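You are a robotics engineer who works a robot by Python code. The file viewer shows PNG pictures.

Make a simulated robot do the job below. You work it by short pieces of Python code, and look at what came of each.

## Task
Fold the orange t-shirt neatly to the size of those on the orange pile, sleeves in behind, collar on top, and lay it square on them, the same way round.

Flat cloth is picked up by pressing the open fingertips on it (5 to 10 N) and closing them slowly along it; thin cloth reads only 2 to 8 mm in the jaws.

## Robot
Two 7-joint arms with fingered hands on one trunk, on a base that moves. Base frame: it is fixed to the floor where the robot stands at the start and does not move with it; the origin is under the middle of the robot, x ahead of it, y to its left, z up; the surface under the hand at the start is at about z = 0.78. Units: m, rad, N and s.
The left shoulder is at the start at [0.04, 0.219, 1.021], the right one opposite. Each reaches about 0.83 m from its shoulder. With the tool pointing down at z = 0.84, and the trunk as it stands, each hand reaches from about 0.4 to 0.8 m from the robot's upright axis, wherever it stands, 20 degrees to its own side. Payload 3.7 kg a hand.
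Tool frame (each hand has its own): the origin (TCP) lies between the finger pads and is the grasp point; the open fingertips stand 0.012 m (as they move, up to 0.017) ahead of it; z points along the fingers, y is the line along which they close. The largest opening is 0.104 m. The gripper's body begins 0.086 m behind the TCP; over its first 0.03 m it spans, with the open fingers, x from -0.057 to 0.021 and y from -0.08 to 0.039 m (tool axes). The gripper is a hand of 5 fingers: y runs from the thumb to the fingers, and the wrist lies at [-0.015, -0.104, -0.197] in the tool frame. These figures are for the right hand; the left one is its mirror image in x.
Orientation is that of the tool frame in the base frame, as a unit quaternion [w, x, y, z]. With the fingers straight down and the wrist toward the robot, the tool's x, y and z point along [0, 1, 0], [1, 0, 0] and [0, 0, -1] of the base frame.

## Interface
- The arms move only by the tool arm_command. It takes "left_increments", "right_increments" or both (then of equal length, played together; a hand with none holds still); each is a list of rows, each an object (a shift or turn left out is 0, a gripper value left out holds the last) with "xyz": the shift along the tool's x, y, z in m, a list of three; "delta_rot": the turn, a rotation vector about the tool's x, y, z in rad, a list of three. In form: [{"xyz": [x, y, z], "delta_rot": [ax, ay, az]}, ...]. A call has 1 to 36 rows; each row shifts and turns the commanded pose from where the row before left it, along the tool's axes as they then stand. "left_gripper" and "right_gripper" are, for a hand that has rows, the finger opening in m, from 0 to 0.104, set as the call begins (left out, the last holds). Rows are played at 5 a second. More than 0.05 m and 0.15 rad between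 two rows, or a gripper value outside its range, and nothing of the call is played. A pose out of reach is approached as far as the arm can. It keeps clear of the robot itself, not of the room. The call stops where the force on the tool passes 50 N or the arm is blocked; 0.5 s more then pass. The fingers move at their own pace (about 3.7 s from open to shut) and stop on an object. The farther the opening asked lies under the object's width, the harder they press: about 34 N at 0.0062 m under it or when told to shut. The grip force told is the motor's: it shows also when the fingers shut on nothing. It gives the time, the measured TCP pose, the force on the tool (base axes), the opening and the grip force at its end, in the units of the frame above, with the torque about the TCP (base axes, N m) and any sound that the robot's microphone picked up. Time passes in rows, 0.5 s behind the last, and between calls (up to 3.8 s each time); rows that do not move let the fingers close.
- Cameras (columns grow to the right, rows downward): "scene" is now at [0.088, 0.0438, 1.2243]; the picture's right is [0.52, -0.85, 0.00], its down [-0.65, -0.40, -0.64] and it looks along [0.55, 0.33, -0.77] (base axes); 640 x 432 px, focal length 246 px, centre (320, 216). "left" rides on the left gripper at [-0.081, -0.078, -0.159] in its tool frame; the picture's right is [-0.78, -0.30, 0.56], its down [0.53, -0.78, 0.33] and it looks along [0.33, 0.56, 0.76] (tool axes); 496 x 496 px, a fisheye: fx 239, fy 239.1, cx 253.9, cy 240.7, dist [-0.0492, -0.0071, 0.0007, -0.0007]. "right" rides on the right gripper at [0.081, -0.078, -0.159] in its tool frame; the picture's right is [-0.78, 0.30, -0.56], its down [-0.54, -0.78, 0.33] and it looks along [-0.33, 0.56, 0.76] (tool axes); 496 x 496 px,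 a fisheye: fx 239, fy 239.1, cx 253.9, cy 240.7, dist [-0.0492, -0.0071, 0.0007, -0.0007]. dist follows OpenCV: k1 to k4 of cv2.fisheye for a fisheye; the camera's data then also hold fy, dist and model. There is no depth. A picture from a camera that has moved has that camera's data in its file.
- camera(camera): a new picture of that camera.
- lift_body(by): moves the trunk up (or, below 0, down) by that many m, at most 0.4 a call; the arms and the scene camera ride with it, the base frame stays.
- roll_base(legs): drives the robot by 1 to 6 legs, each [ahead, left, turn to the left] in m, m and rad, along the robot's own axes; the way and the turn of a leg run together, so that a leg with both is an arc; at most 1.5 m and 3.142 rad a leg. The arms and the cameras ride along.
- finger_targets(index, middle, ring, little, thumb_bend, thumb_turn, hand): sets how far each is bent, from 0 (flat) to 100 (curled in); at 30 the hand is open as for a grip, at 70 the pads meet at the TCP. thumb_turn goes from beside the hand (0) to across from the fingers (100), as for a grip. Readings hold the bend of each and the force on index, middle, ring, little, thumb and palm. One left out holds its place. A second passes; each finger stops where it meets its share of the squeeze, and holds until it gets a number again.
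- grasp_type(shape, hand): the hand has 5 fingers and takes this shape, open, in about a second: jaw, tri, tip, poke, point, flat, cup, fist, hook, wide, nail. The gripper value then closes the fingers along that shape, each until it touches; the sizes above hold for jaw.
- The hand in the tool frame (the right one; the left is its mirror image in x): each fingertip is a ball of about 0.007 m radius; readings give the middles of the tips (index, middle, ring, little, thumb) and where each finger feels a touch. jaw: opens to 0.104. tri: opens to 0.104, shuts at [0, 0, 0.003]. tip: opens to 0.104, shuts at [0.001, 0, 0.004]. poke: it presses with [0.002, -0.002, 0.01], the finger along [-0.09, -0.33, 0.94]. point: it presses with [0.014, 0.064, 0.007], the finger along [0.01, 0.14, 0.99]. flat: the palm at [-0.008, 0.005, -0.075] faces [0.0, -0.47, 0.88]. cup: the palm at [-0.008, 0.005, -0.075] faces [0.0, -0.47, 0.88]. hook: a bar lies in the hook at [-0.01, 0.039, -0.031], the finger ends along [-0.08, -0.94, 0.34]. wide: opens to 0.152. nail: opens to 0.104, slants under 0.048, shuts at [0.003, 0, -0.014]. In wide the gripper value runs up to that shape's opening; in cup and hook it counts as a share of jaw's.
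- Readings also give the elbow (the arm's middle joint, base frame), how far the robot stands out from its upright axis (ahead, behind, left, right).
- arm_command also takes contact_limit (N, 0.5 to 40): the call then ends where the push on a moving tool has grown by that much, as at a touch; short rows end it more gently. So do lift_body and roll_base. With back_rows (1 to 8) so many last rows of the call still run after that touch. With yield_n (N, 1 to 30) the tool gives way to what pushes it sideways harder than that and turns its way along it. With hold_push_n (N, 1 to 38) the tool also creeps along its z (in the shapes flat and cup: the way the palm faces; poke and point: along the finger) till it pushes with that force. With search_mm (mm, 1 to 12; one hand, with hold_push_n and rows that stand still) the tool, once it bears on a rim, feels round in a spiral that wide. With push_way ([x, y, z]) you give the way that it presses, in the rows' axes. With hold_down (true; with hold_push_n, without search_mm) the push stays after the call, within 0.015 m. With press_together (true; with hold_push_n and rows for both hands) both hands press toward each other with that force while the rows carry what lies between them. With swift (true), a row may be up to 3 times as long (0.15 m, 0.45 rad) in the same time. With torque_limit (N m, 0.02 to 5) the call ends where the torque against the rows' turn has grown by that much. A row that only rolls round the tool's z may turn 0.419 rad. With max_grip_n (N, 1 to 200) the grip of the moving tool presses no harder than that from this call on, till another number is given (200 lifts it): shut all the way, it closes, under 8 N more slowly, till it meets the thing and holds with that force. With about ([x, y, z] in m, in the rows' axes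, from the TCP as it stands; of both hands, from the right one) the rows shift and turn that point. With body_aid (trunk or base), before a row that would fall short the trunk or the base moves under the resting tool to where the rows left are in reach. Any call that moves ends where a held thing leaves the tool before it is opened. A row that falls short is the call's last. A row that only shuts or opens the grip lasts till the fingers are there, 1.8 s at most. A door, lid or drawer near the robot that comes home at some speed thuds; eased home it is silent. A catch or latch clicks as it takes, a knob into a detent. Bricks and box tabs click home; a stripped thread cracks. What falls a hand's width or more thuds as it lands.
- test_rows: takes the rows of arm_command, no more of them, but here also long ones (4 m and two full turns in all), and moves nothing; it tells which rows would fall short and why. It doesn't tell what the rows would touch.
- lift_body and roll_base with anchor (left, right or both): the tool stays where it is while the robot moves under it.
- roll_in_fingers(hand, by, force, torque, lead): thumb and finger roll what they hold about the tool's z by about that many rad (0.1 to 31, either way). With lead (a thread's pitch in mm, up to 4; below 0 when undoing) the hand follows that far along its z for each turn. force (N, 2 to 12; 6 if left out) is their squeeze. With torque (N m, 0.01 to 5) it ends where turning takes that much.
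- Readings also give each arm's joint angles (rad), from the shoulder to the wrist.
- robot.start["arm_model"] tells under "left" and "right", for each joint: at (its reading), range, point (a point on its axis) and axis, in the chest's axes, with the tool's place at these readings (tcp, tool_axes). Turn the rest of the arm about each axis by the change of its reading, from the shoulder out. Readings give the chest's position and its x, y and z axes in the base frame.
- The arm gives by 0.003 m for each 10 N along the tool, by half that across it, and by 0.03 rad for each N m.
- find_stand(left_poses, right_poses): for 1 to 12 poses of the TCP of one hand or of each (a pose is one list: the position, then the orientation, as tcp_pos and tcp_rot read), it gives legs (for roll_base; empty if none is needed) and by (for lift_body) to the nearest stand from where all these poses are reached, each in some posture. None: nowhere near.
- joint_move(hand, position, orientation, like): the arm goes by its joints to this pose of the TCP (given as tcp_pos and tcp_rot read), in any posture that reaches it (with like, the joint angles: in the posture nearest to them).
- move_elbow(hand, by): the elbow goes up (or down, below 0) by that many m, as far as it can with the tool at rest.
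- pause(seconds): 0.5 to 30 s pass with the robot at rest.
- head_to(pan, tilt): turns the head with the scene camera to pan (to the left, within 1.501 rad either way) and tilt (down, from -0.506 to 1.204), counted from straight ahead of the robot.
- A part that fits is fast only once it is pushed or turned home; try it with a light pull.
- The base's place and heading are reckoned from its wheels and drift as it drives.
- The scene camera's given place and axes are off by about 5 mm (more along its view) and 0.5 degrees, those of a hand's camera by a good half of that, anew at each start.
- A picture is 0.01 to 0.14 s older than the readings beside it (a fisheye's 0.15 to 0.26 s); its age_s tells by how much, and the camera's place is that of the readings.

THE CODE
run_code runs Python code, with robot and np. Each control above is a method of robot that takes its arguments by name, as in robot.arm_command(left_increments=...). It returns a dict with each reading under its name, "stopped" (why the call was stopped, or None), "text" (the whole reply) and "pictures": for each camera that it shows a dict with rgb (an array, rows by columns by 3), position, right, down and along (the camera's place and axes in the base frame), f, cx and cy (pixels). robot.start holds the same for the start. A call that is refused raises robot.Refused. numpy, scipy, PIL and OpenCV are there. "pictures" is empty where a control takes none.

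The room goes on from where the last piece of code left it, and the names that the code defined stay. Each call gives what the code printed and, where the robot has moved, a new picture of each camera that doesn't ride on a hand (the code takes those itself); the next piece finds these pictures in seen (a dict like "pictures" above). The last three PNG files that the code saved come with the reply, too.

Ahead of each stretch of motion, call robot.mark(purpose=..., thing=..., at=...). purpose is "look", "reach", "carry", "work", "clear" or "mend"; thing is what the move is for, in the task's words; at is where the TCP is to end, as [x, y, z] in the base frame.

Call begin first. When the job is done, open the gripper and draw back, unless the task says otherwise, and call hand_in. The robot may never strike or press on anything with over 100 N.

Request:
begin()

```text
The code runs in /workdir/runs/start0.
time: 0.0
left_tcp_pos: [0.3417, 0.3878, 1.0068]
left_tcp_rot: [0.003, 0.705, 0.71, -0.001]
left_wrist_force: [0.0, 0.0, 0.0]
left_torque: [0.0, 0.0, 0.0]
left_width: 0.1035
left_finger_force: 0.0
left_shape: jaw
left_bend: [30.0, 30.0, 30.0, 30.0, 30.0, 97.0]
left_finger forces: [0.1, 0.0, 0.0, 0.0, 0.0, 0.0]
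left_fingertips: [[-0.0059, 0.0577, 0.0027], [0.0112, 0.0588, 0.0044], [0.0279, 0.0598, 0.0], [0.0425, 0.057, -0.0193], [0.0004, -0.0593, 0.0022]]
left_joint angles: [-0.049, 1.524, 0.824, 2.155, 1.609, -1.696, 0.562]
left_elbow: [0.054, 0.5369, 1.02]
right_tcp_pos: [0.4275, 0.0133, 1.0593]
right_tcp_rot: [0.0, 0.71, 0.704, 0.001]
right_wrist_force: [0.0, 0.0, 0.0]
right_torque: [0.0, 0.0, 0.0]
right_width: 0.1037
right_finger_force: 0.1
right_shape: jaw
right_bend: [30.0, 30.0, 30.0, 30.0, 30.0, 97.0]
right_finger forces: [0.0, 0.0, 0.0, 0.0, 0.0, 0.0]
right_fingertips: [[0.0057, 0.0586, 0.0032], [-0.0113, 0.0592, 0.0042], [-0.0283, 0.0583, -0.0002], [-0.0424, 0.0572, -0.0195], [0.0006, -0.0588, 0.0017]]
right_joint angles: [2.154, 0.283, -1.435, 1.73, -1.614, 1.7, -1.695]
right_elbow: [0.298, -0.289, 1.1941]
trunk travel left (down, up): [-0.258, 0.214]
robot x, y, heading: [0.0032, 0.0048, -0.004]
stands out: [0.5, 0.42, 0.6, 0.34]
chest position: [0.0006, 0.0017, 1.0202]
chest axes: [[1.0, 0.0, -0.0005], [0.0, 1.0, -0.0019], [0.0005, 0.0019, 1.0]]
head pan, tilt: [0.552, 0.874]
at 0 s; pictures: scene
```

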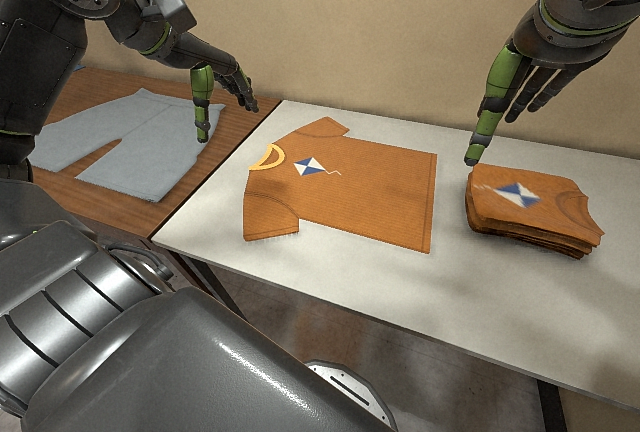

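```python
from PIL import Image
import cv2, json
print(robot.start.keys())
for k,v in robot.start.items():
    if k not in ('pictures','text'): print(k, v)
S0=robot.start['pictures']['scene']
print({k:v for k,v in S0.items() if k!='rgb'})
Image.fromarray(S0['rgb']).resize((1920,1296),Image.LANCZOS).save('s0.png')
L=robot.camera(camera='left'); R=robot.camera(camera='right')
L0=L['pictures']['left']; R0=R['pictures']['right']
print({k:v for k,v in L0.items() if k!='rgb'})
print({k:v for k,v in R0.items() if k!='rgb'})
Image.fromarray(L0['rgb']).resize((992,992),Image.LANCZOS).save('l0.png')
Image.fromarray(R0['rgb']).resize((992,992),Image.LANCZOS).save('r0.png')
```

```text
dict_keys(['stopped', 'text', 'time', 'left_tcp_pos', 'left_tcp_rot', 'left_wrist_force', 'left_torque', 'left_width', 'left_finger_force', 'left_shape', 'left_bend', 'left_finger forces', 'left_fingertips', 'left_joint angles', 'left_elbow', 'right_tcp_pos', 'right_tcp_rot', 'right_wrist_force', 'right_torque', 'right_width', 'right_finger_force', 'right_shape', 'right_bend', 'right_finger forces', 'right_fingertips', 'right_joint angles', 'right_elbow', 'trunk travel left (down, up)', 'robot x, y, heading', 'stands out', 'chest position', 'chest axes', 'head pan, tilt', 'pictures', 'arm_model'])
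stopped None
time 0.0
left_tcp_pos [0.3417, 0.3878, 1.0068]
left_tcp_rot [0.003, 0.705, 0.71, -0.001]
left_wrist_force [0.0, 0.0, 0.0]
left_torque [0.0, 0.0, 0.0]
left_width 0.1035
left_finger_force 0.0
left_shape jaw
left_bend [30.0, 30.0, 30.0, 30.0, 30.0, 97.0]
left_finger forces [0.1, 0.0, 0.0, 0.0, 0.0, 0.0]
left_fingertips [[-0.0059, 0.0577, 0.0027], [0.0112, 0.0588, 0.0044], [0.0279, 0.0598, 0.0], [0.0425, 0.057, -0.0193], [0.0004, -0.0593, 0.0022]]
left_joint angles [-0.049, 1.524, 0.824, 2.155, 1.609, -1.696, 0.562]
left_elbow [0.054, 0.5369, 1.02]
right_tcp_pos [0.4275, 0.0133, 1.0593]
right_tcp_rot [0.0, 0.71, 0.704, 0.001]
right_wrist_force [0.0, 0.0, 0.0]
right_torque [0.0, 0.0, 0.0]
right_width 0.1037
right_finger_force 0.1
right_shape jaw
right_bend [30.0, 30.0, 30.0, 30.0, 30.0, 97.0]
right_finger forces [0.0, 0.0, 0.0, 0.0, 0.0, 0.0]
right_fingertips [[0.0057, 0.0586, 0.0032], [-0.0113, 0.0592, 0.0042], [-0.0283, 0.0583, -0.0002], [-0.0424, 0.0572, -0.0195], [0.0006, -0.0588, 0.0017]]
right_joint angles [2.154, 0.283, -1.435, 1.73, -1.614, 1.7, -1.695]
right_elbow [0.298, -0.289, 1.1941]
trunk travel left (down, up) [-0.258, 0.214]
robot x, y, heading [0.0032, 0.0048, -0.004]
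stands out [0.5, 0.42, 0.6, 0.34]
chest position [0.0006, 0.0017, 1.0202]
chest axes [[1.0, 0.0, -0.0005], [0.0, 1.0, -0.0019], [0.0005, 0.0019, 1.0]]
head pan, tilt [0.552, 0.874]
arm_model {'left': {'at': [-0.04904, 1.5242, 0.82397, 2.15496, 1.60902, -1.69733, 0.562], 'range': [[-1.15192, 2.96706], [-0.40143, 2.56563], [-2.56563, 2.56563], [0.03491, 2.51327], [-2.86234, 2.86234], [-2.00713, 2.00713], [-3.00197, 3.00197]], 'point': [[0.0395, 0.1487, 0.0009], [0.0395, 0.2172, 0.001], [0.0393, 0.3123, -0.0032], [0.0531, 0.5348, 0.0009], [0.1168, 0.5027, 0.0648], [0.2357, 0.3985, 0.1858], [0.2689, 0.3987, 0.142]], 'axis': [[0.0, -1.0, -0.0019], [0.9988, 0.0001, -0.0486], [0.0023, -0.999, 0.0446], [0.7, -0.0303, -0.7135], [-0.597, 0.5236, -0.6079], [-0.4185, -0.8497, -0.3208], [-0.6036, -0.0037, 0.7972]], 'slides': [False, False, False, False, False, False, False], 'tcp': [0.3407, 0.3841, -0.0112], 'tool_axes': [[-0.0075, 1.0, -0.001], [1.0, 0.0075, 0.0023], [0.0023, -0.001, -1.0]]}, 'right': {'at': [2.15286, 0.28362, -1.43449, 1.72927, -1.61478, 1.69925, -1.69419], 'range': [[-1.15192, 2.96706], [-0.40143, 2.56563], [-2.56563, 2.56563], [0.03491, 2.51327], [-2.86234, 2.86234], [-2.00713, 2.00713], [-3.00197, 3.00197]], 'point': [[0.0395, -0.1525, 0.0003], [0.0395, -0.221, 0.0002], [0.1158, -0.2478, 0.0504], [0.2969, -0.2911, 0.173], [0.3159, -0.2015, 0.2012], [0.3215, -0.0058, 0.2373], [0.3547, -0.0059, 0.1934]], 'axis': [[0.0, -1.0, -0.0019], [0.5502, 0.0016, -0.835], [0.8017, -0.2808, 0.5277], [-0.5769, -0.132, 0.8061], [0.0282, 0.983, 0.1812], [-0.7902, 0.1329, -0.5983], [0.6036, -0.0008, -0.7973]], 'slides': [False, False, False, False, False, False, False], 'tcp': [0.4265, 0.0094, 0.0403], 'tool_axes': [[0.0084, 0.9999, 0.0054], [1.0, -0.0084, 0.0022], [0.0023, 0.0054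, -1.0]]}}
{'position': array([0.088 , 0.0438, 1.2243]), 'right': array([ 0.5242, -0.8516,  0.0013]), 'down': array([-0.654 , -0.4035, -0.6399]), 'along': array([ 0.5454,  0.3345, -0.7685]), 'f': 245.6, 'cx': 320.0, 'cy': 216.0, 'age_s': 0.025}
{'position': array([0.2648, 0.3078, 1.1657]), 'right': array([-0.2886, -0.7805, -0.5545]), 'down': array([-0.7805,  0.5272, -0.336 ]), 'along': array([ 0.5546,  0.3358, -0.7613]), 'f': 239.0, 'cx': 253.9, 'cy': 240.7, 'fy': 239.1, 'dist': array([-0.0492, -0.0071,  0.0007, -0.0007]), 'model': 'fisheye', 'age_s': 0.207}
{'position': array([0.3503, 0.0935, 1.2199]), 'right': array([ 0.2888, -0.78  ,  0.5553]), 'down': array([-0.7802, -0.5278, -0.3357]), 'along': array([ 0.5549, -0.3362, -0.761 ]), 'f': 239.0, 'cx': 253.9, 'cy': 240.7, 'fy': 239.1, 'dist': array([-0.0492, -0.0071,  0.0007, -0.0007]), 'model': 'fisheye', 'age_s': 0.219}
at 0 s; pictures: s0.png, l0.png, r0.png
```

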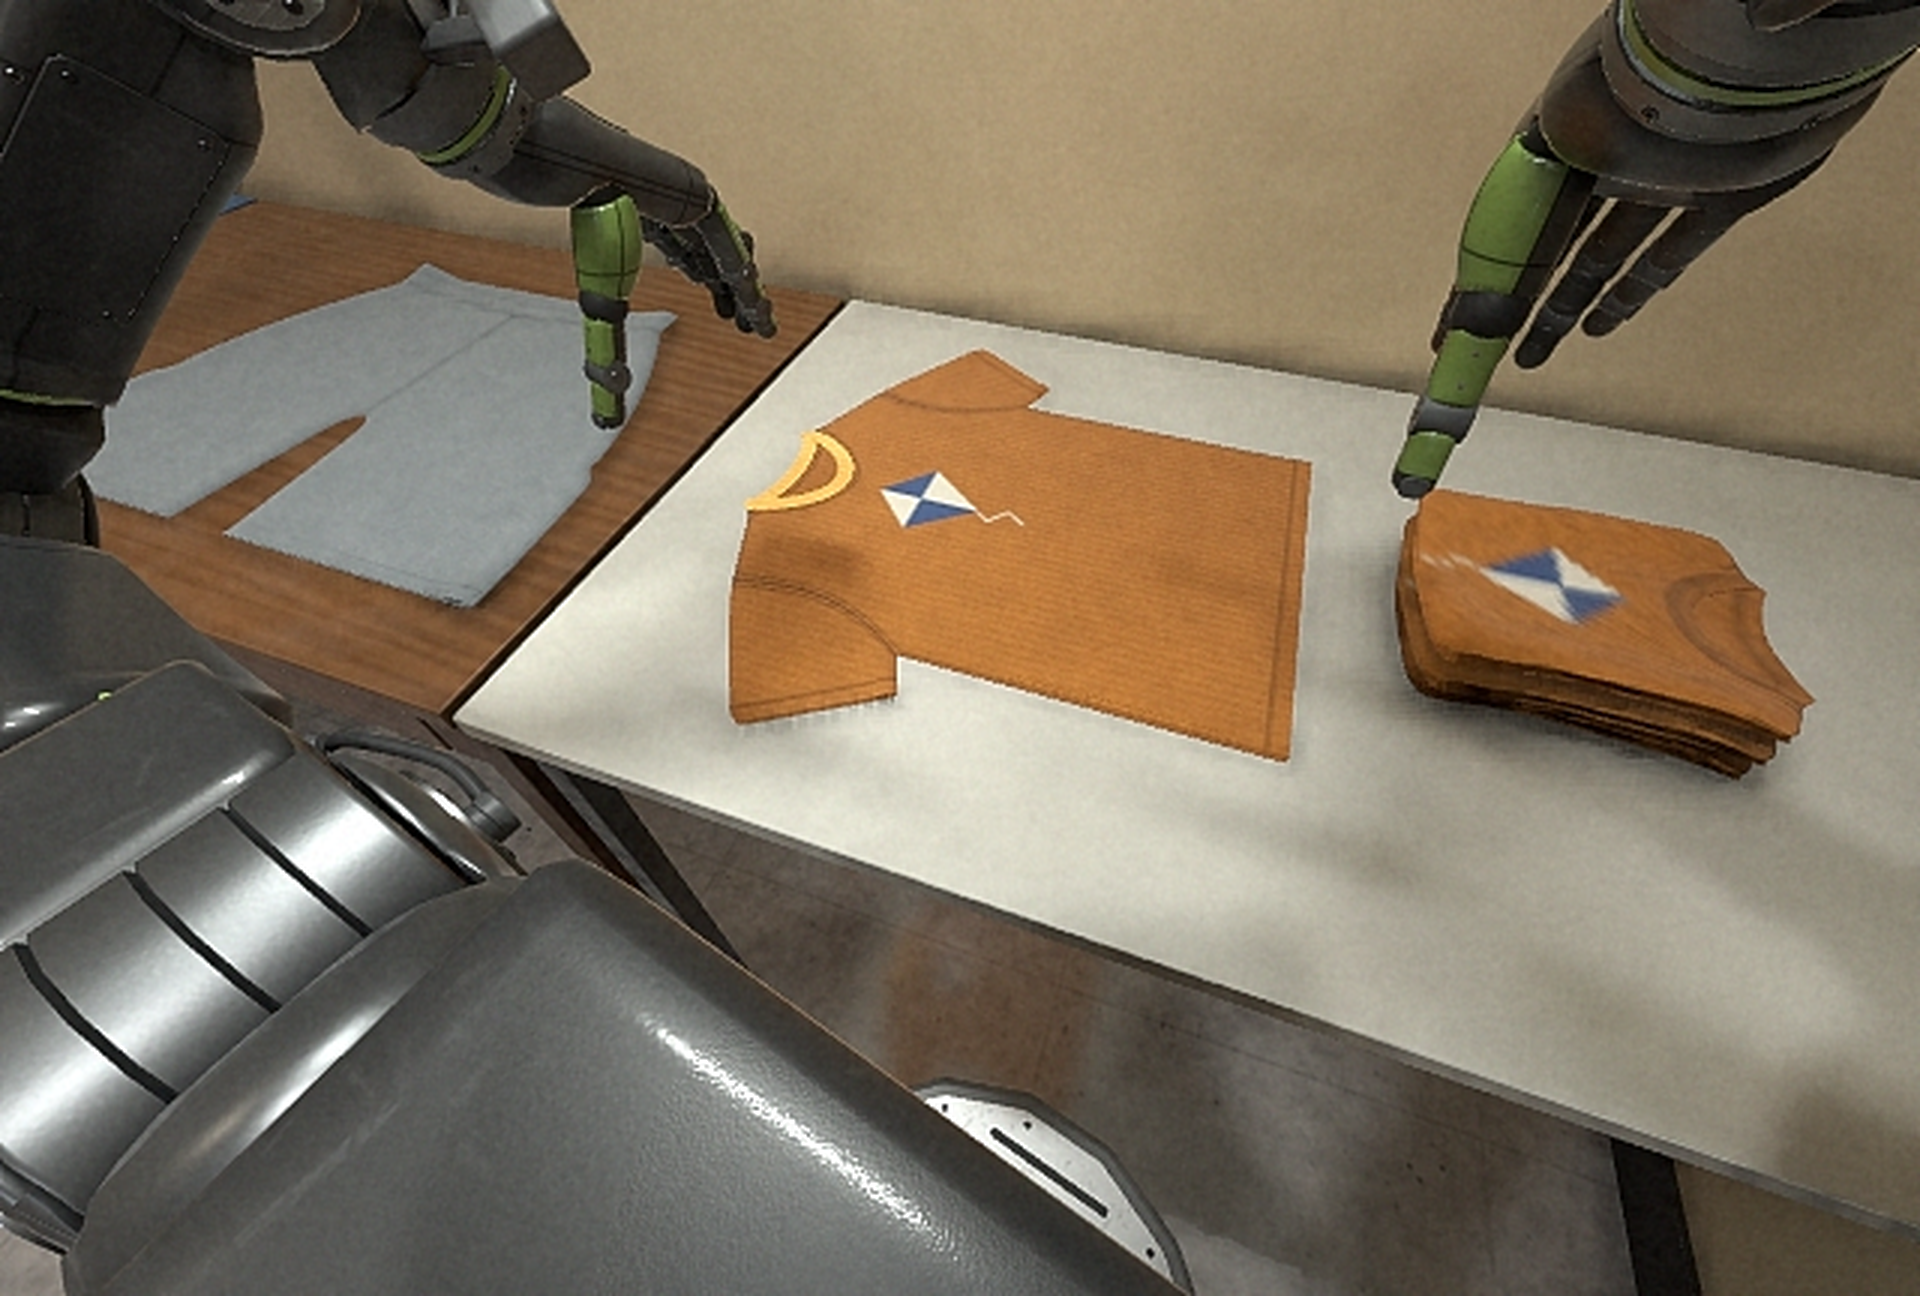

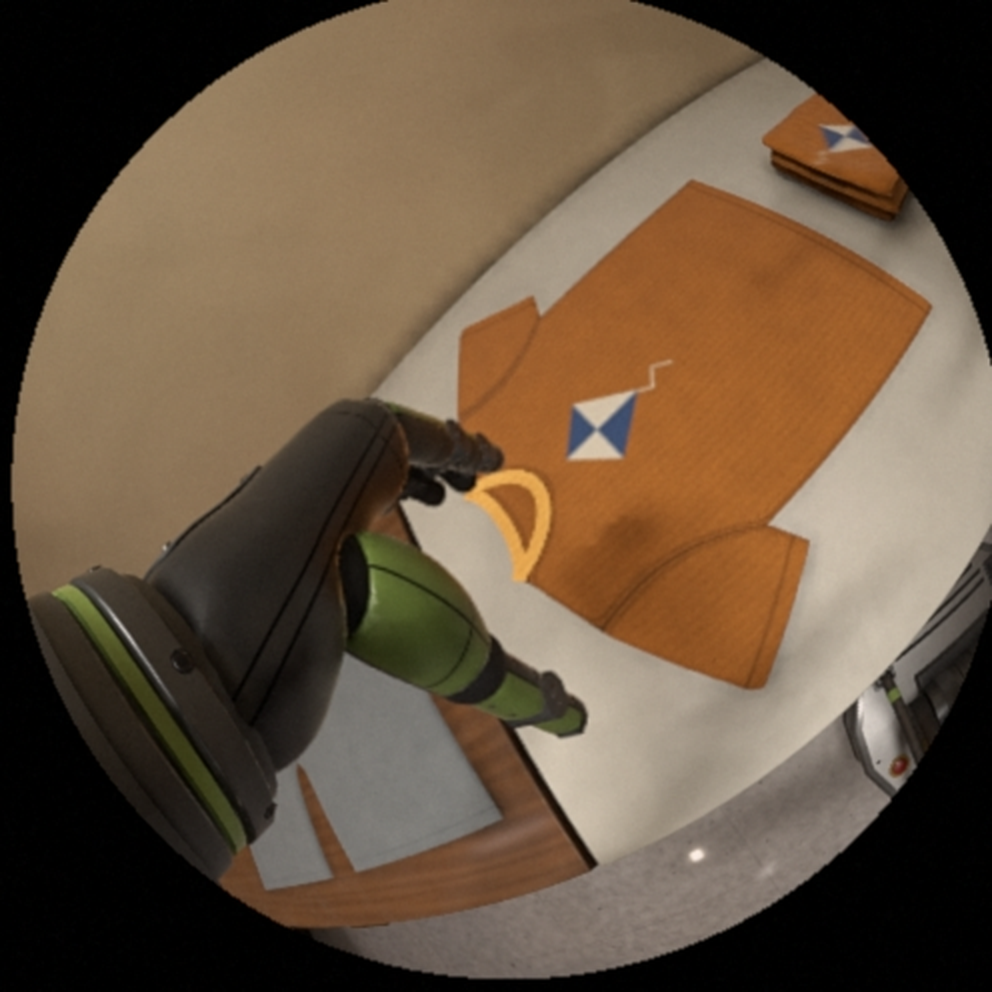

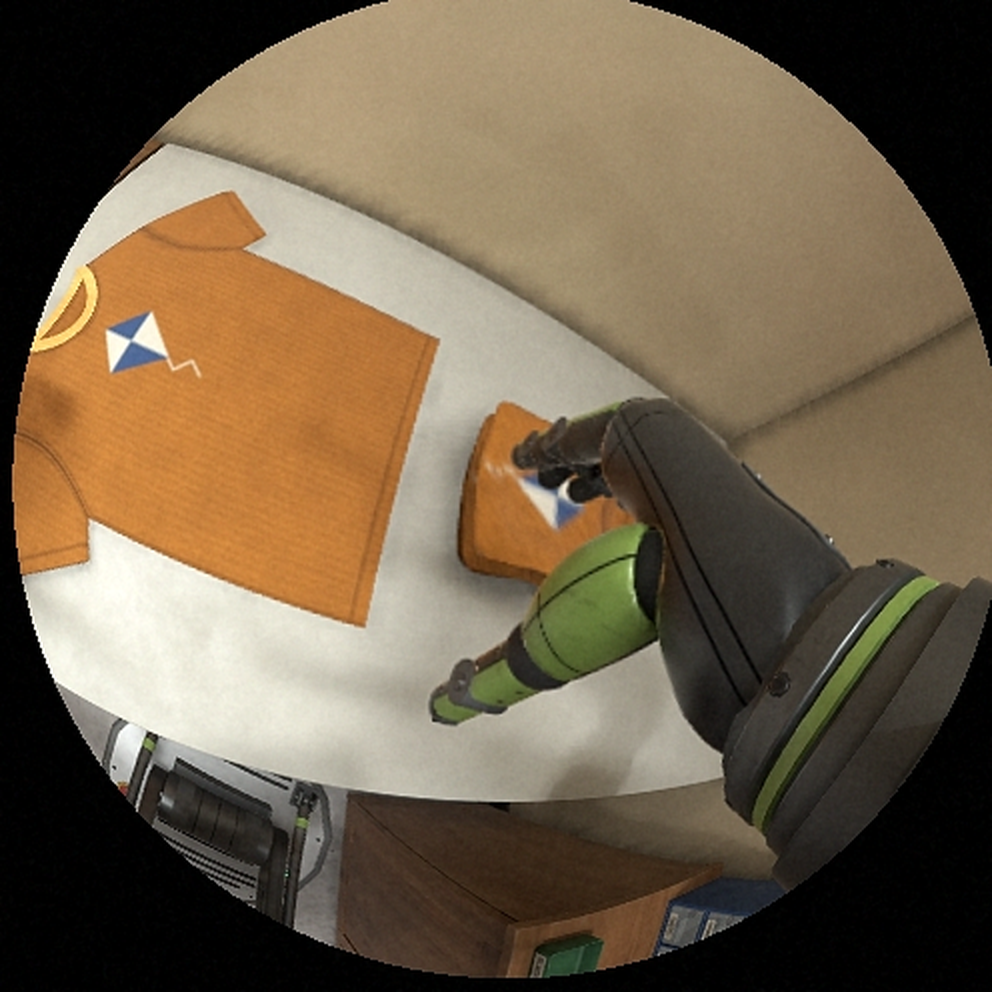

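```python
from PIL import ImageDraw
def ray(P,u,v):
    x=(u-P['cx'])/P['f']; y=(v-P['cy'])/P.get('fy',P['f'])
    if P.get('model')=='fisheye':
        td=np.hypot(x,y); t=td; k=P['dist']
        for _ in range(20):
            t=td/(1+k[0]*t**2+k[1]*t**4+k[2]*t**6+k[3]*t**8)
        s=np.sin(t)/max(td,1e-9); d=np.array([x*s,y*s,np.cos(t)])
    else: d=np.array([x,y,1.0])
    d=d[0]*np.array(P['right'])+d[1]*np.array(P['down'])+d[2]*np.array(P['along'])
    return d/np.linalg.norm(d)
def hit(P,u,v,z):
    d=ray(P,u,v); o=np.array(P['position']); return o+d*(z-o[2])/d[2]
def proj(P,X):
    X=np.asarray(X,float)-np.array(P['position'])
    x=X@np.array(P['right']); y=X@np.array(P['down']); z=X@np.array(P['along'])
    if P.get('model')=='fisheye':
        r=np.hypot(x,y); t=np.arctan2(r,z); k=P['dist']
        td=t*(1+k[0]*t**2+k[1]*t**4+k[2]*t**6+k[3]*t**8)
        s=td/np.maximum(r,1e-9)
        return P['cx']+P['f']*x*s, P['cy']+P.get('fy',P['f'])*y*s
    z=np.where(z>1e-3,z,1e-3)
    return P['cx']+P['f']*x/z, P['cy']+P['f']*y/z
def tri(obs):
    A=np.zeros((3,3)); b=np.zeros(3)
    for P,u,v in obs:
        d=ray(P,u,v); M=np.eye(3)-np.outer(d,d); A+=M; b+=M@np.array(P['position'])
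    X=np.linalg.solve(A,b)
    res=[np.linalg.norm(np.cross(X-np.array(P['position']),ray(P,u,v))) for P,u,v in obs]
    return X,np.round(res,4)
def top(P,z,xr=(0.15,0.85),yr=(-0.45,0.7),ppm=1400,name=None,grid=0.05,pts=None):
    H=int((xr[1]-xr[0])*ppm); W=int((yr[1]-yr[0])*ppm)
    xs=xr[1]-(np.arange(H)+.5)/ppm; ys=yr[1]-(np.arange(W)+.5)/ppm
    X=np.stack([np.repeat(xs[:,None],W,1),np.repeat(ys[None],H,0),np.full((H,W),z)],-1)
    u,v=proj(P,X)
    im=cv2.remap(P['rgb'],u.astype(np.float32),v.astype(np.float32),cv2.INTER_CUBIC)
    I=Image.fromarray(im); D=ImageDraw.Draw(I,'RGBA')
    if grid:
        for x in np.arange(np.ceil(xr[0]/grid)*grid,xr[1],grid):
            r=(xr[1]-x)*ppm; D.line([(0,r),(W,r)],fill=(0,255,255,70)); D.text((2,r),'%.2f'%x,fill=(255,0,0,255))
        for y in np.arange(np.ceil(yr[0]/grid)*grid,yr[1],grid):
            c=(yr[1]-y)*ppm; D.line([(c,0),(c,H)],fill=(0,255,255,70)); D.text((c,2),'%.2f'%y,fill=(255,0,0,255))
    if pts is not None:
        for p in pts:
            c=(yr[1]-p[1])*ppm; r=(xr[1]-p[0])*ppm; D.ellipse([c-3,r-3,c+3,r+3],fill=(0,255,0,255))
    if name: I.save(name)
    return I
def s3(u,v): return ((u+.5)/3-.5,(v+.5)/3-.5)
def s2(u,v): return ((u+.5)/2-.5,(v+.5)/2-.5)
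pp={'hemfar':[(1310,463),(692,180),(438,340)],'hemnear':[(1287,761),(932,307),(364,627)],'kite':[(922,498),(597,429),(133,342)],'armnear':[(897,656),(768,524),(89,519)],'slfar':[(1048,387),(533,296),(266,234)],'slfar2':[(982,350),(463,331),(232,191)]}
for k,(a,b,c) in pp.items():
    print(k,tri([(S0,*s3(*a)),(L0,*s2(*b)),(R0,*s2(*c))]))
print('pilekite',tri([(S0,*s3(1560,586)),(L0,*s2(845,137)),(R0,*s2(555,499))]))
print('pile far corner',tri([(S0,*s3(1428,490)),(L0,*s2(763,141)),(R0,*s2(502,402))]))
top(S0,0.78,name='t0.png');top(L0,0.78,name='t1.png');top(R0,0.78,name='t2.png')
```

```text
hemfar (array([0.79318991, 0.06498477, 0.78075131]), array([0.0037, 0.0006, 0.0031]))
hemnear (array([ 0.43294939, -0.01073458,  0.78513653]), array([0.002 , 0.0021, 0.0027]))
kite (array([0.55008928, 0.37001212, 0.76959877]), array([0.003 , 0.0033, 0.0027]))
armnear (array([0.37104676, 0.27605583, 0.77738378]), array([0.0016, 0.0044, 0.0032]))
slfar (array([0.78787566, 0.35413939, 0.77262301]), array([0.0042, 0.0028, 0.0037]))
slfar2 (array([0.83857034, 0.47218566, 0.76156059]), array([0.0023, 0.0025, 0.0023]))
pilekite (array([ 0.64849943, -0.13383744,  0.83697358]), array([0.0019, 0.0033, 0.0036]))
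pile far corner (array([ 0.71865262, -0.0314235 ,  0.83578918]), array([0.0024, 0.001 , 0.0027]))
at 0 s; pictures: t0.png, t1.png, t2.png
```

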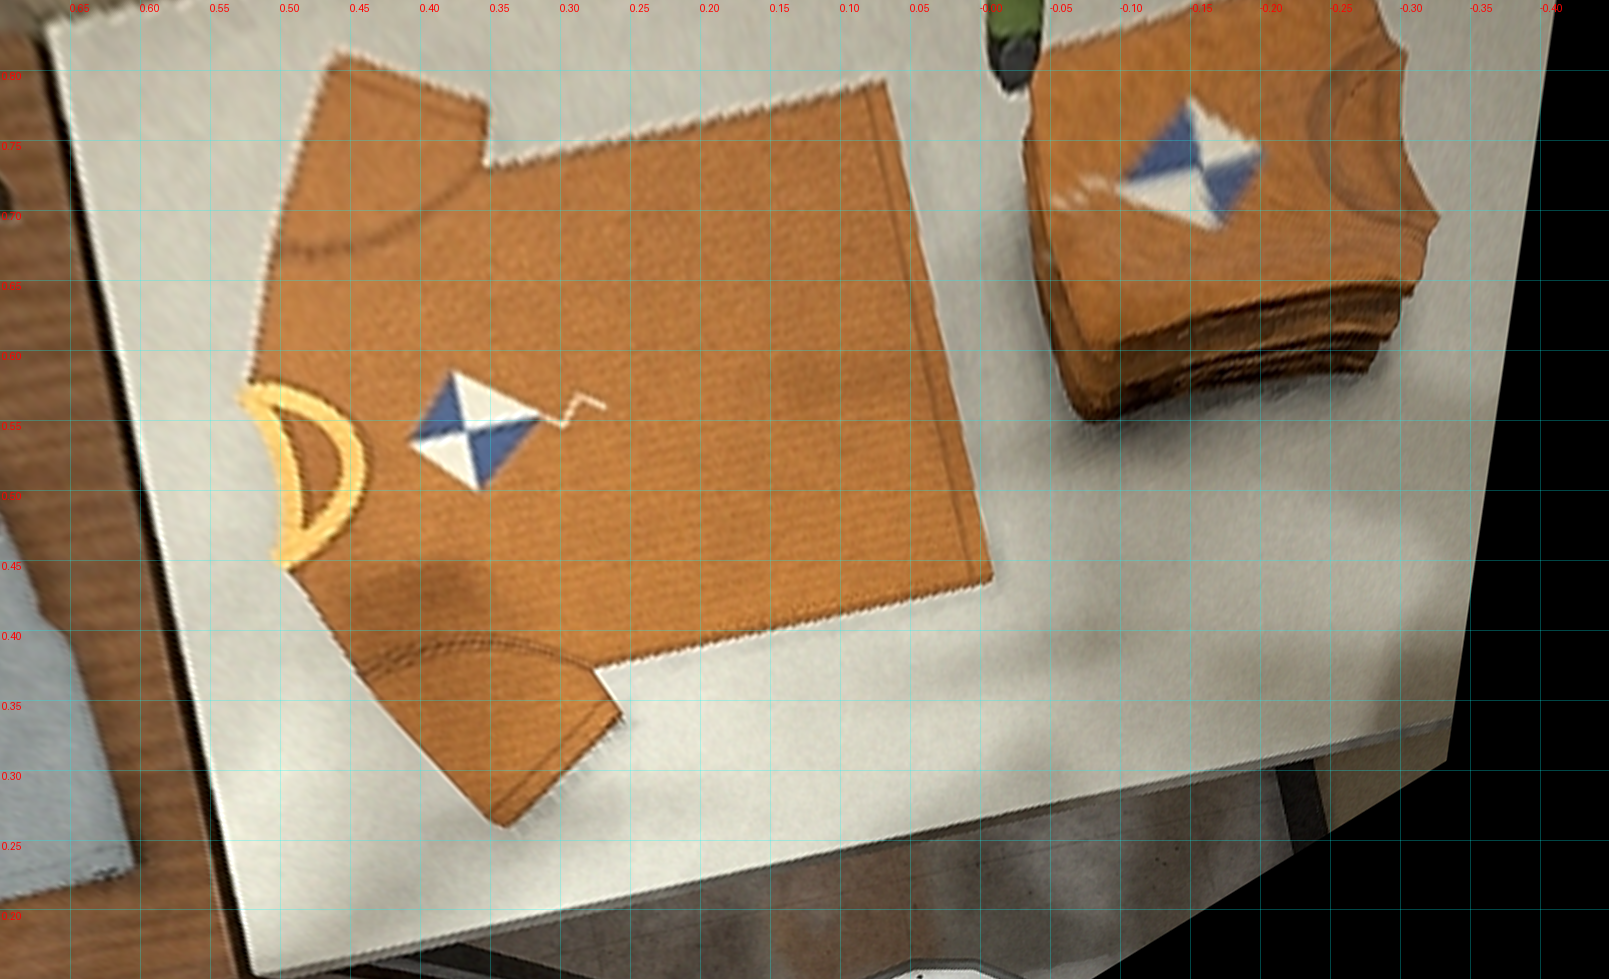

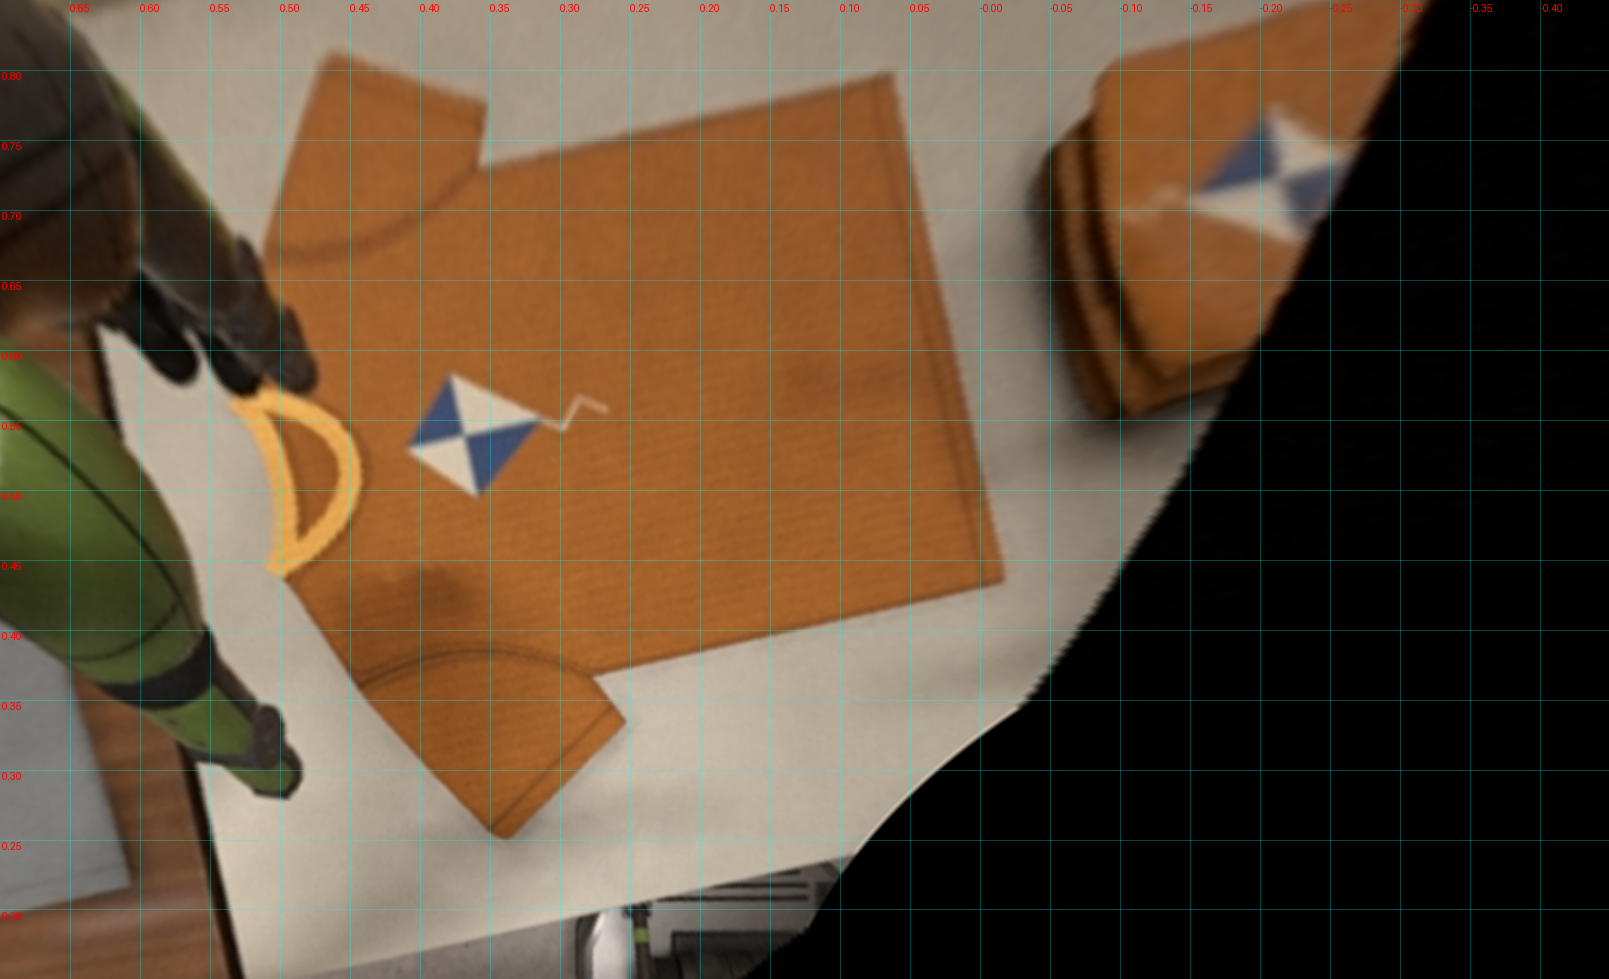

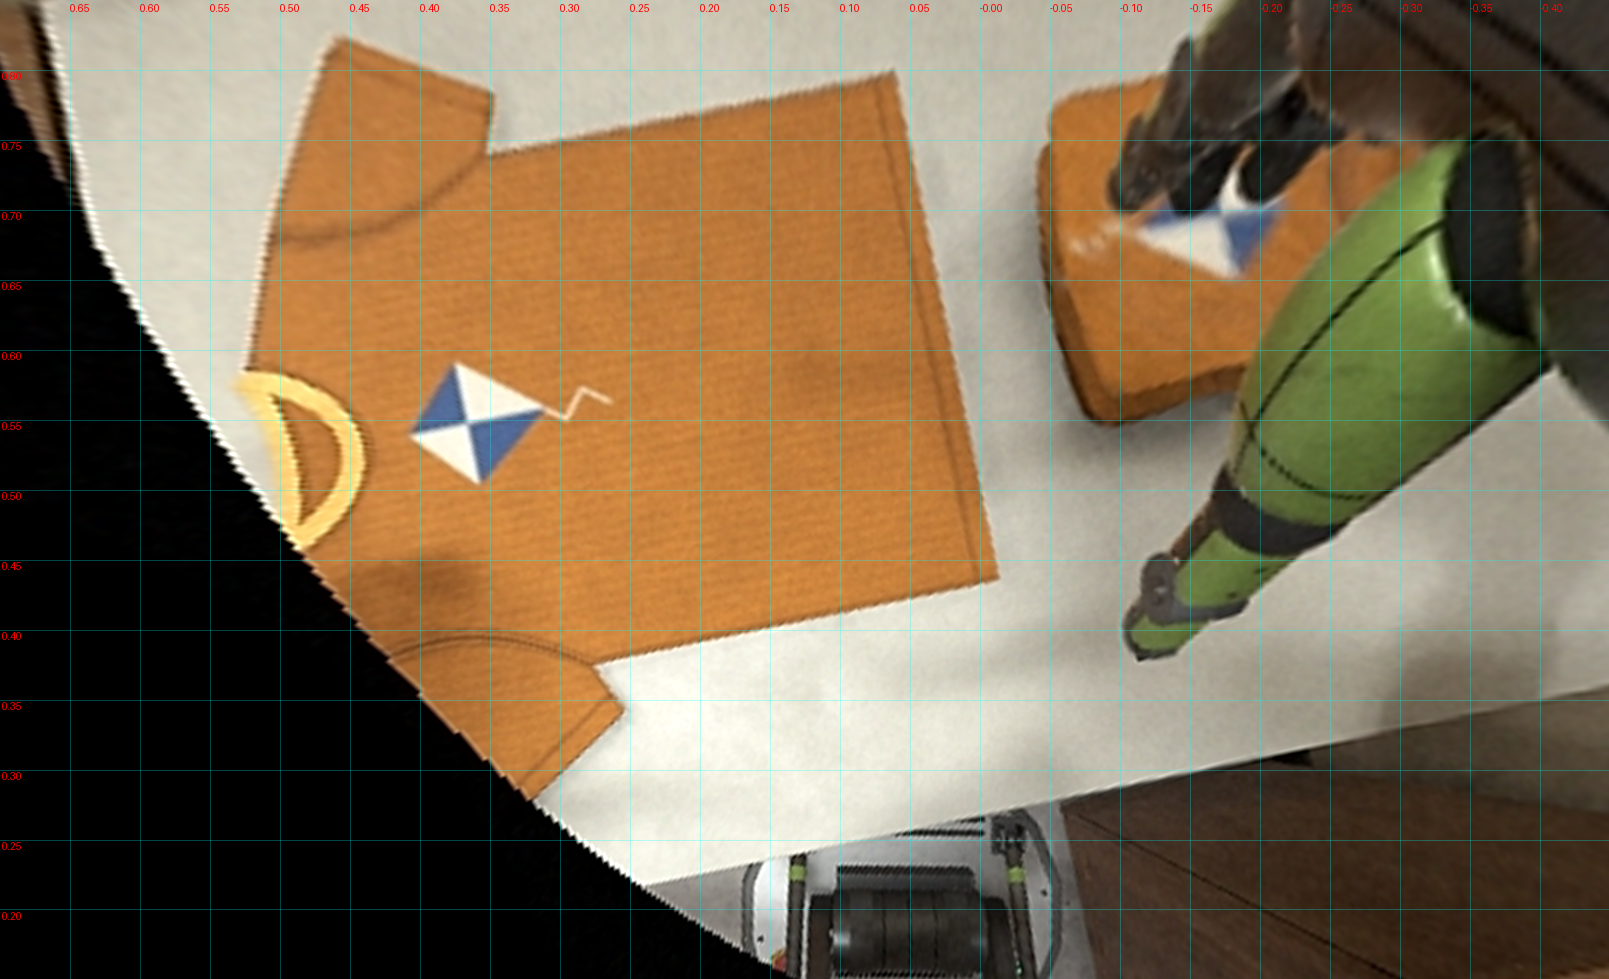

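```python
top(S0,0.837,xr=(0.45,0.85),yr=(-0.35,0.1),ppm=2500,name='t0.png')
top(R0,0.837,xr=(0.45,0.85),yr=(-0.35,0.1),ppm=2500,name='t1.png')
Image.fromarray(S0['rgb'][140:280,440:630]).resize((1520,1120),Image.BICUBIC).save('t2.png')
```

```text
at 0 s; pictures: t0.png, t1.png, t2.png
```

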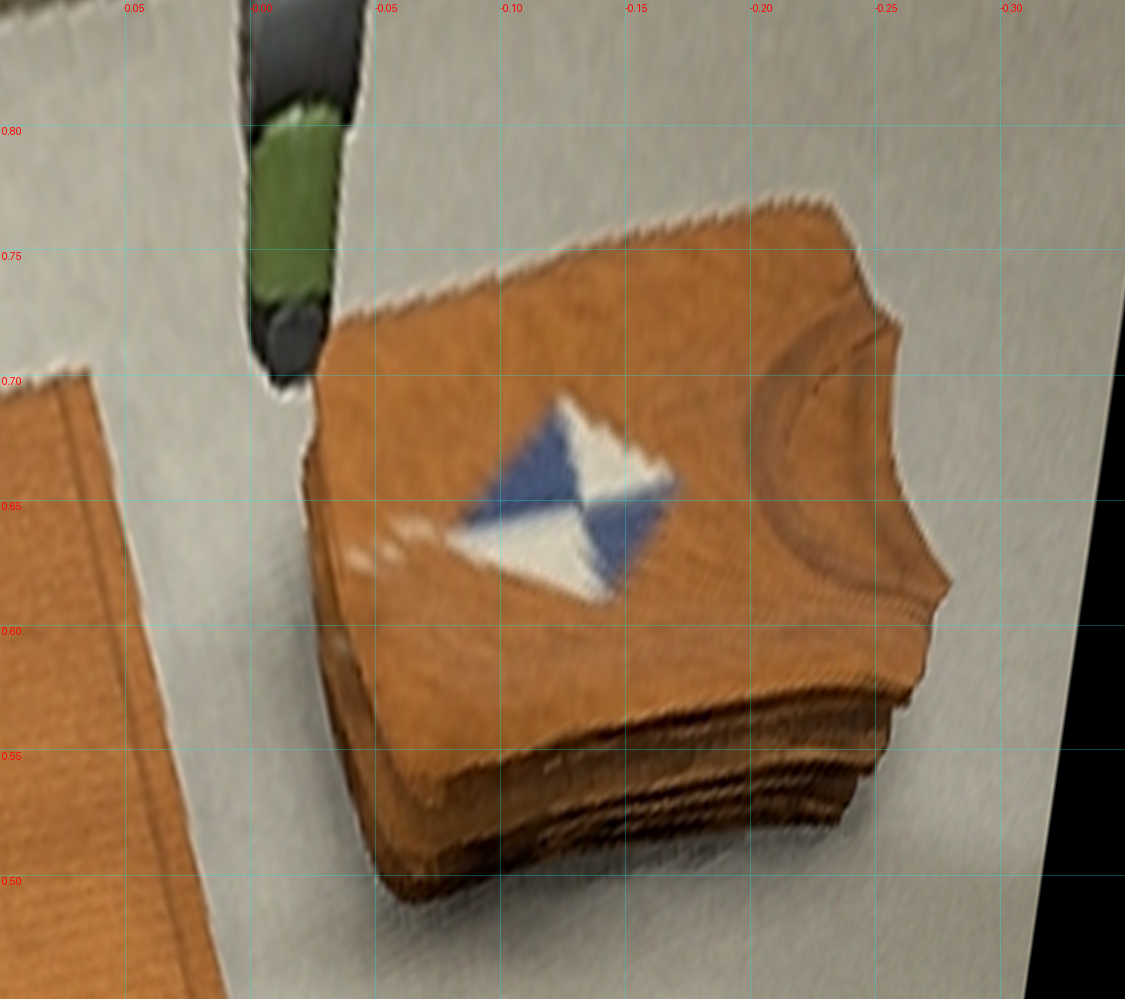

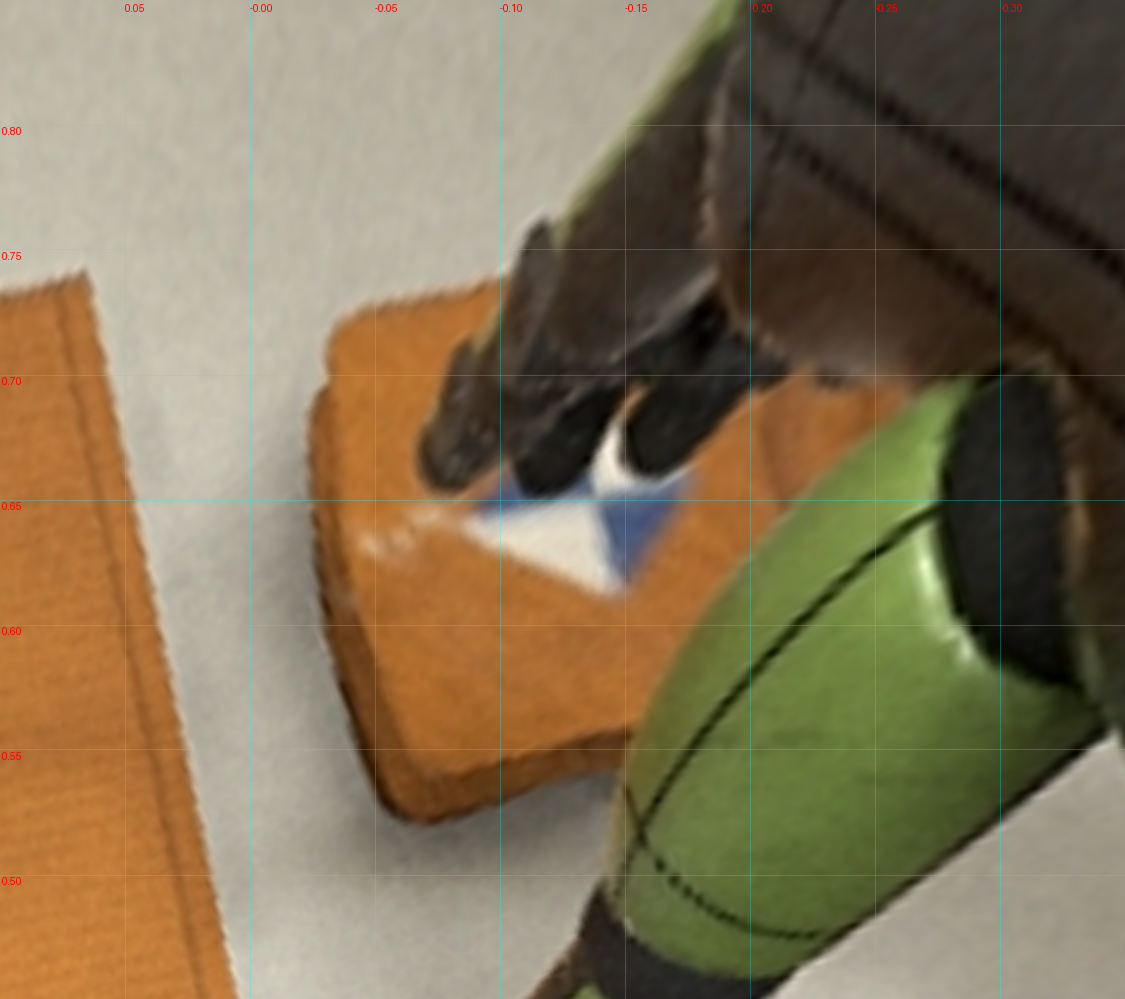

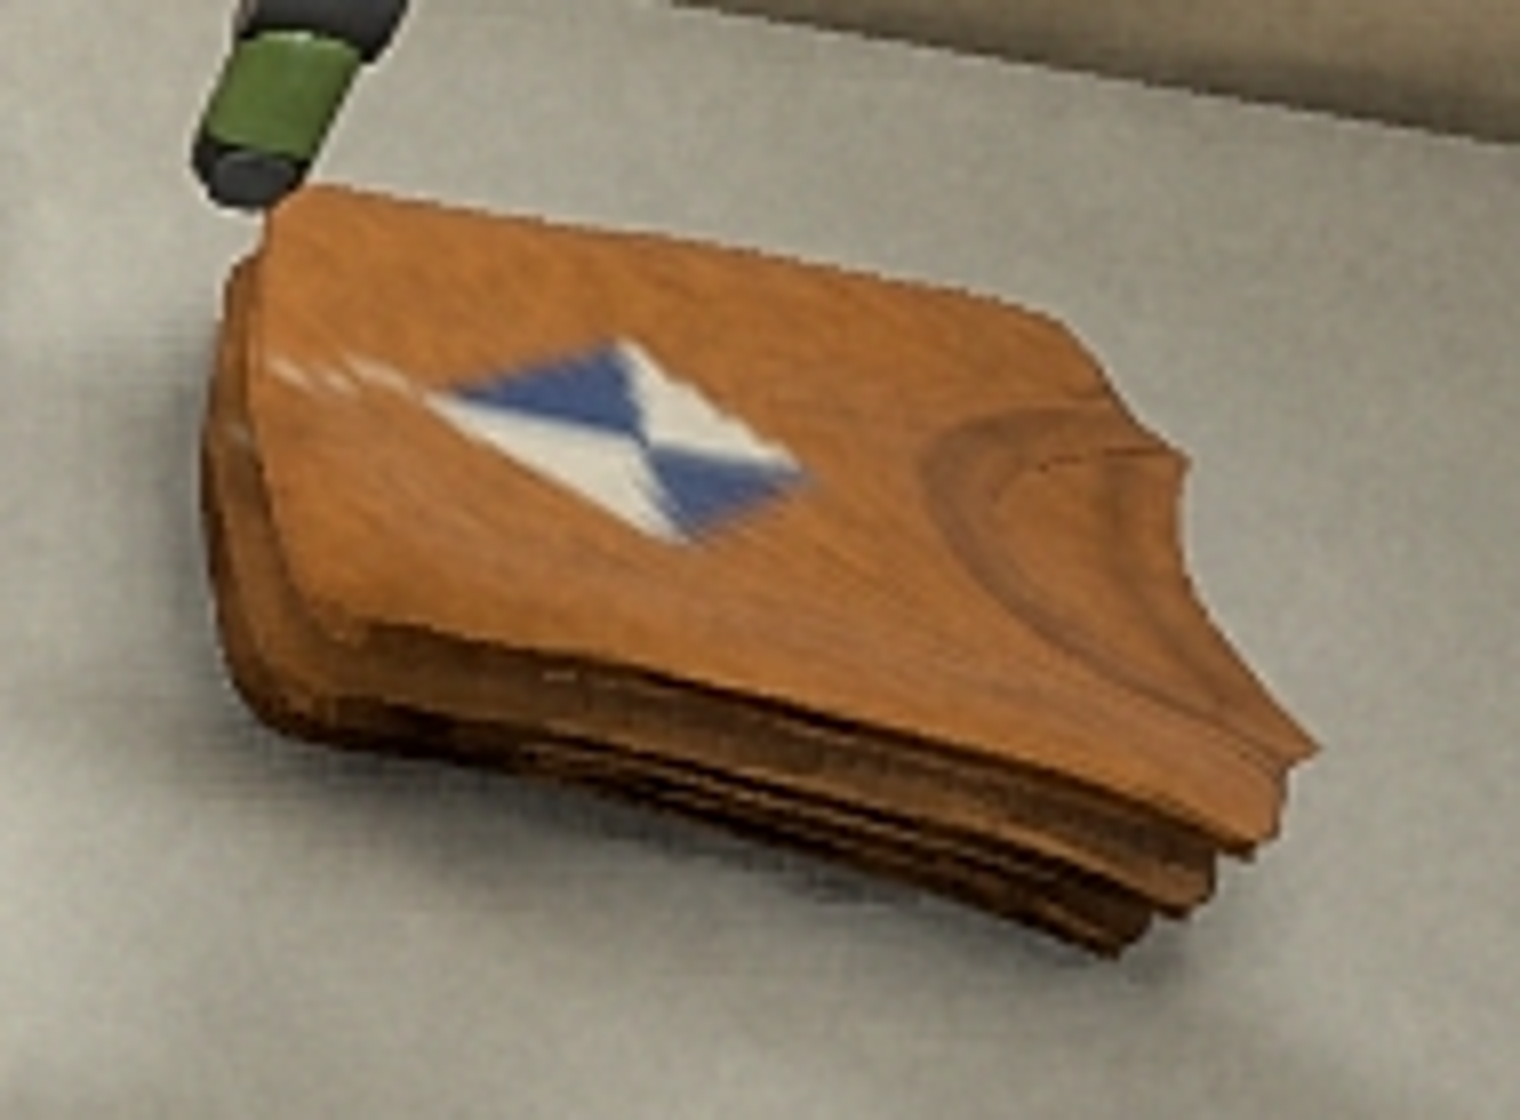

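```python
def avg(cam,n=6):
    Ps=[robot.camera(camera=cam)['pictures'][cam] for _ in range(n)]
    P=dict(Ps[-1]); P['rgb']=np.clip(np.mean([p['rgb'].astype(float) for p in Ps],0),0,255).astype(np.uint8); return P
S0a=avg('scene'); L0a=avg('left'); R0a=avg('right')
Image.fromarray(S0a['rgb'][130:260,230:360]).resize((1300,1300),Image.BICUBIC).save('t0.png')
Image.fromarray(L0a['rgb'][220:360,220:420]).resize((1600,1120),Image.BICUBIC).save('t1.png')
Image.fromarray(R0a['rgb'][300:496,0:260]).resize((1560,1176),Image.BICUBIC).save('t2.png')
print(robot.camera(camera='scene')['text'])
```

```text
taken
at 0 s; pictures: t0.png, t1.png, t2.png
```

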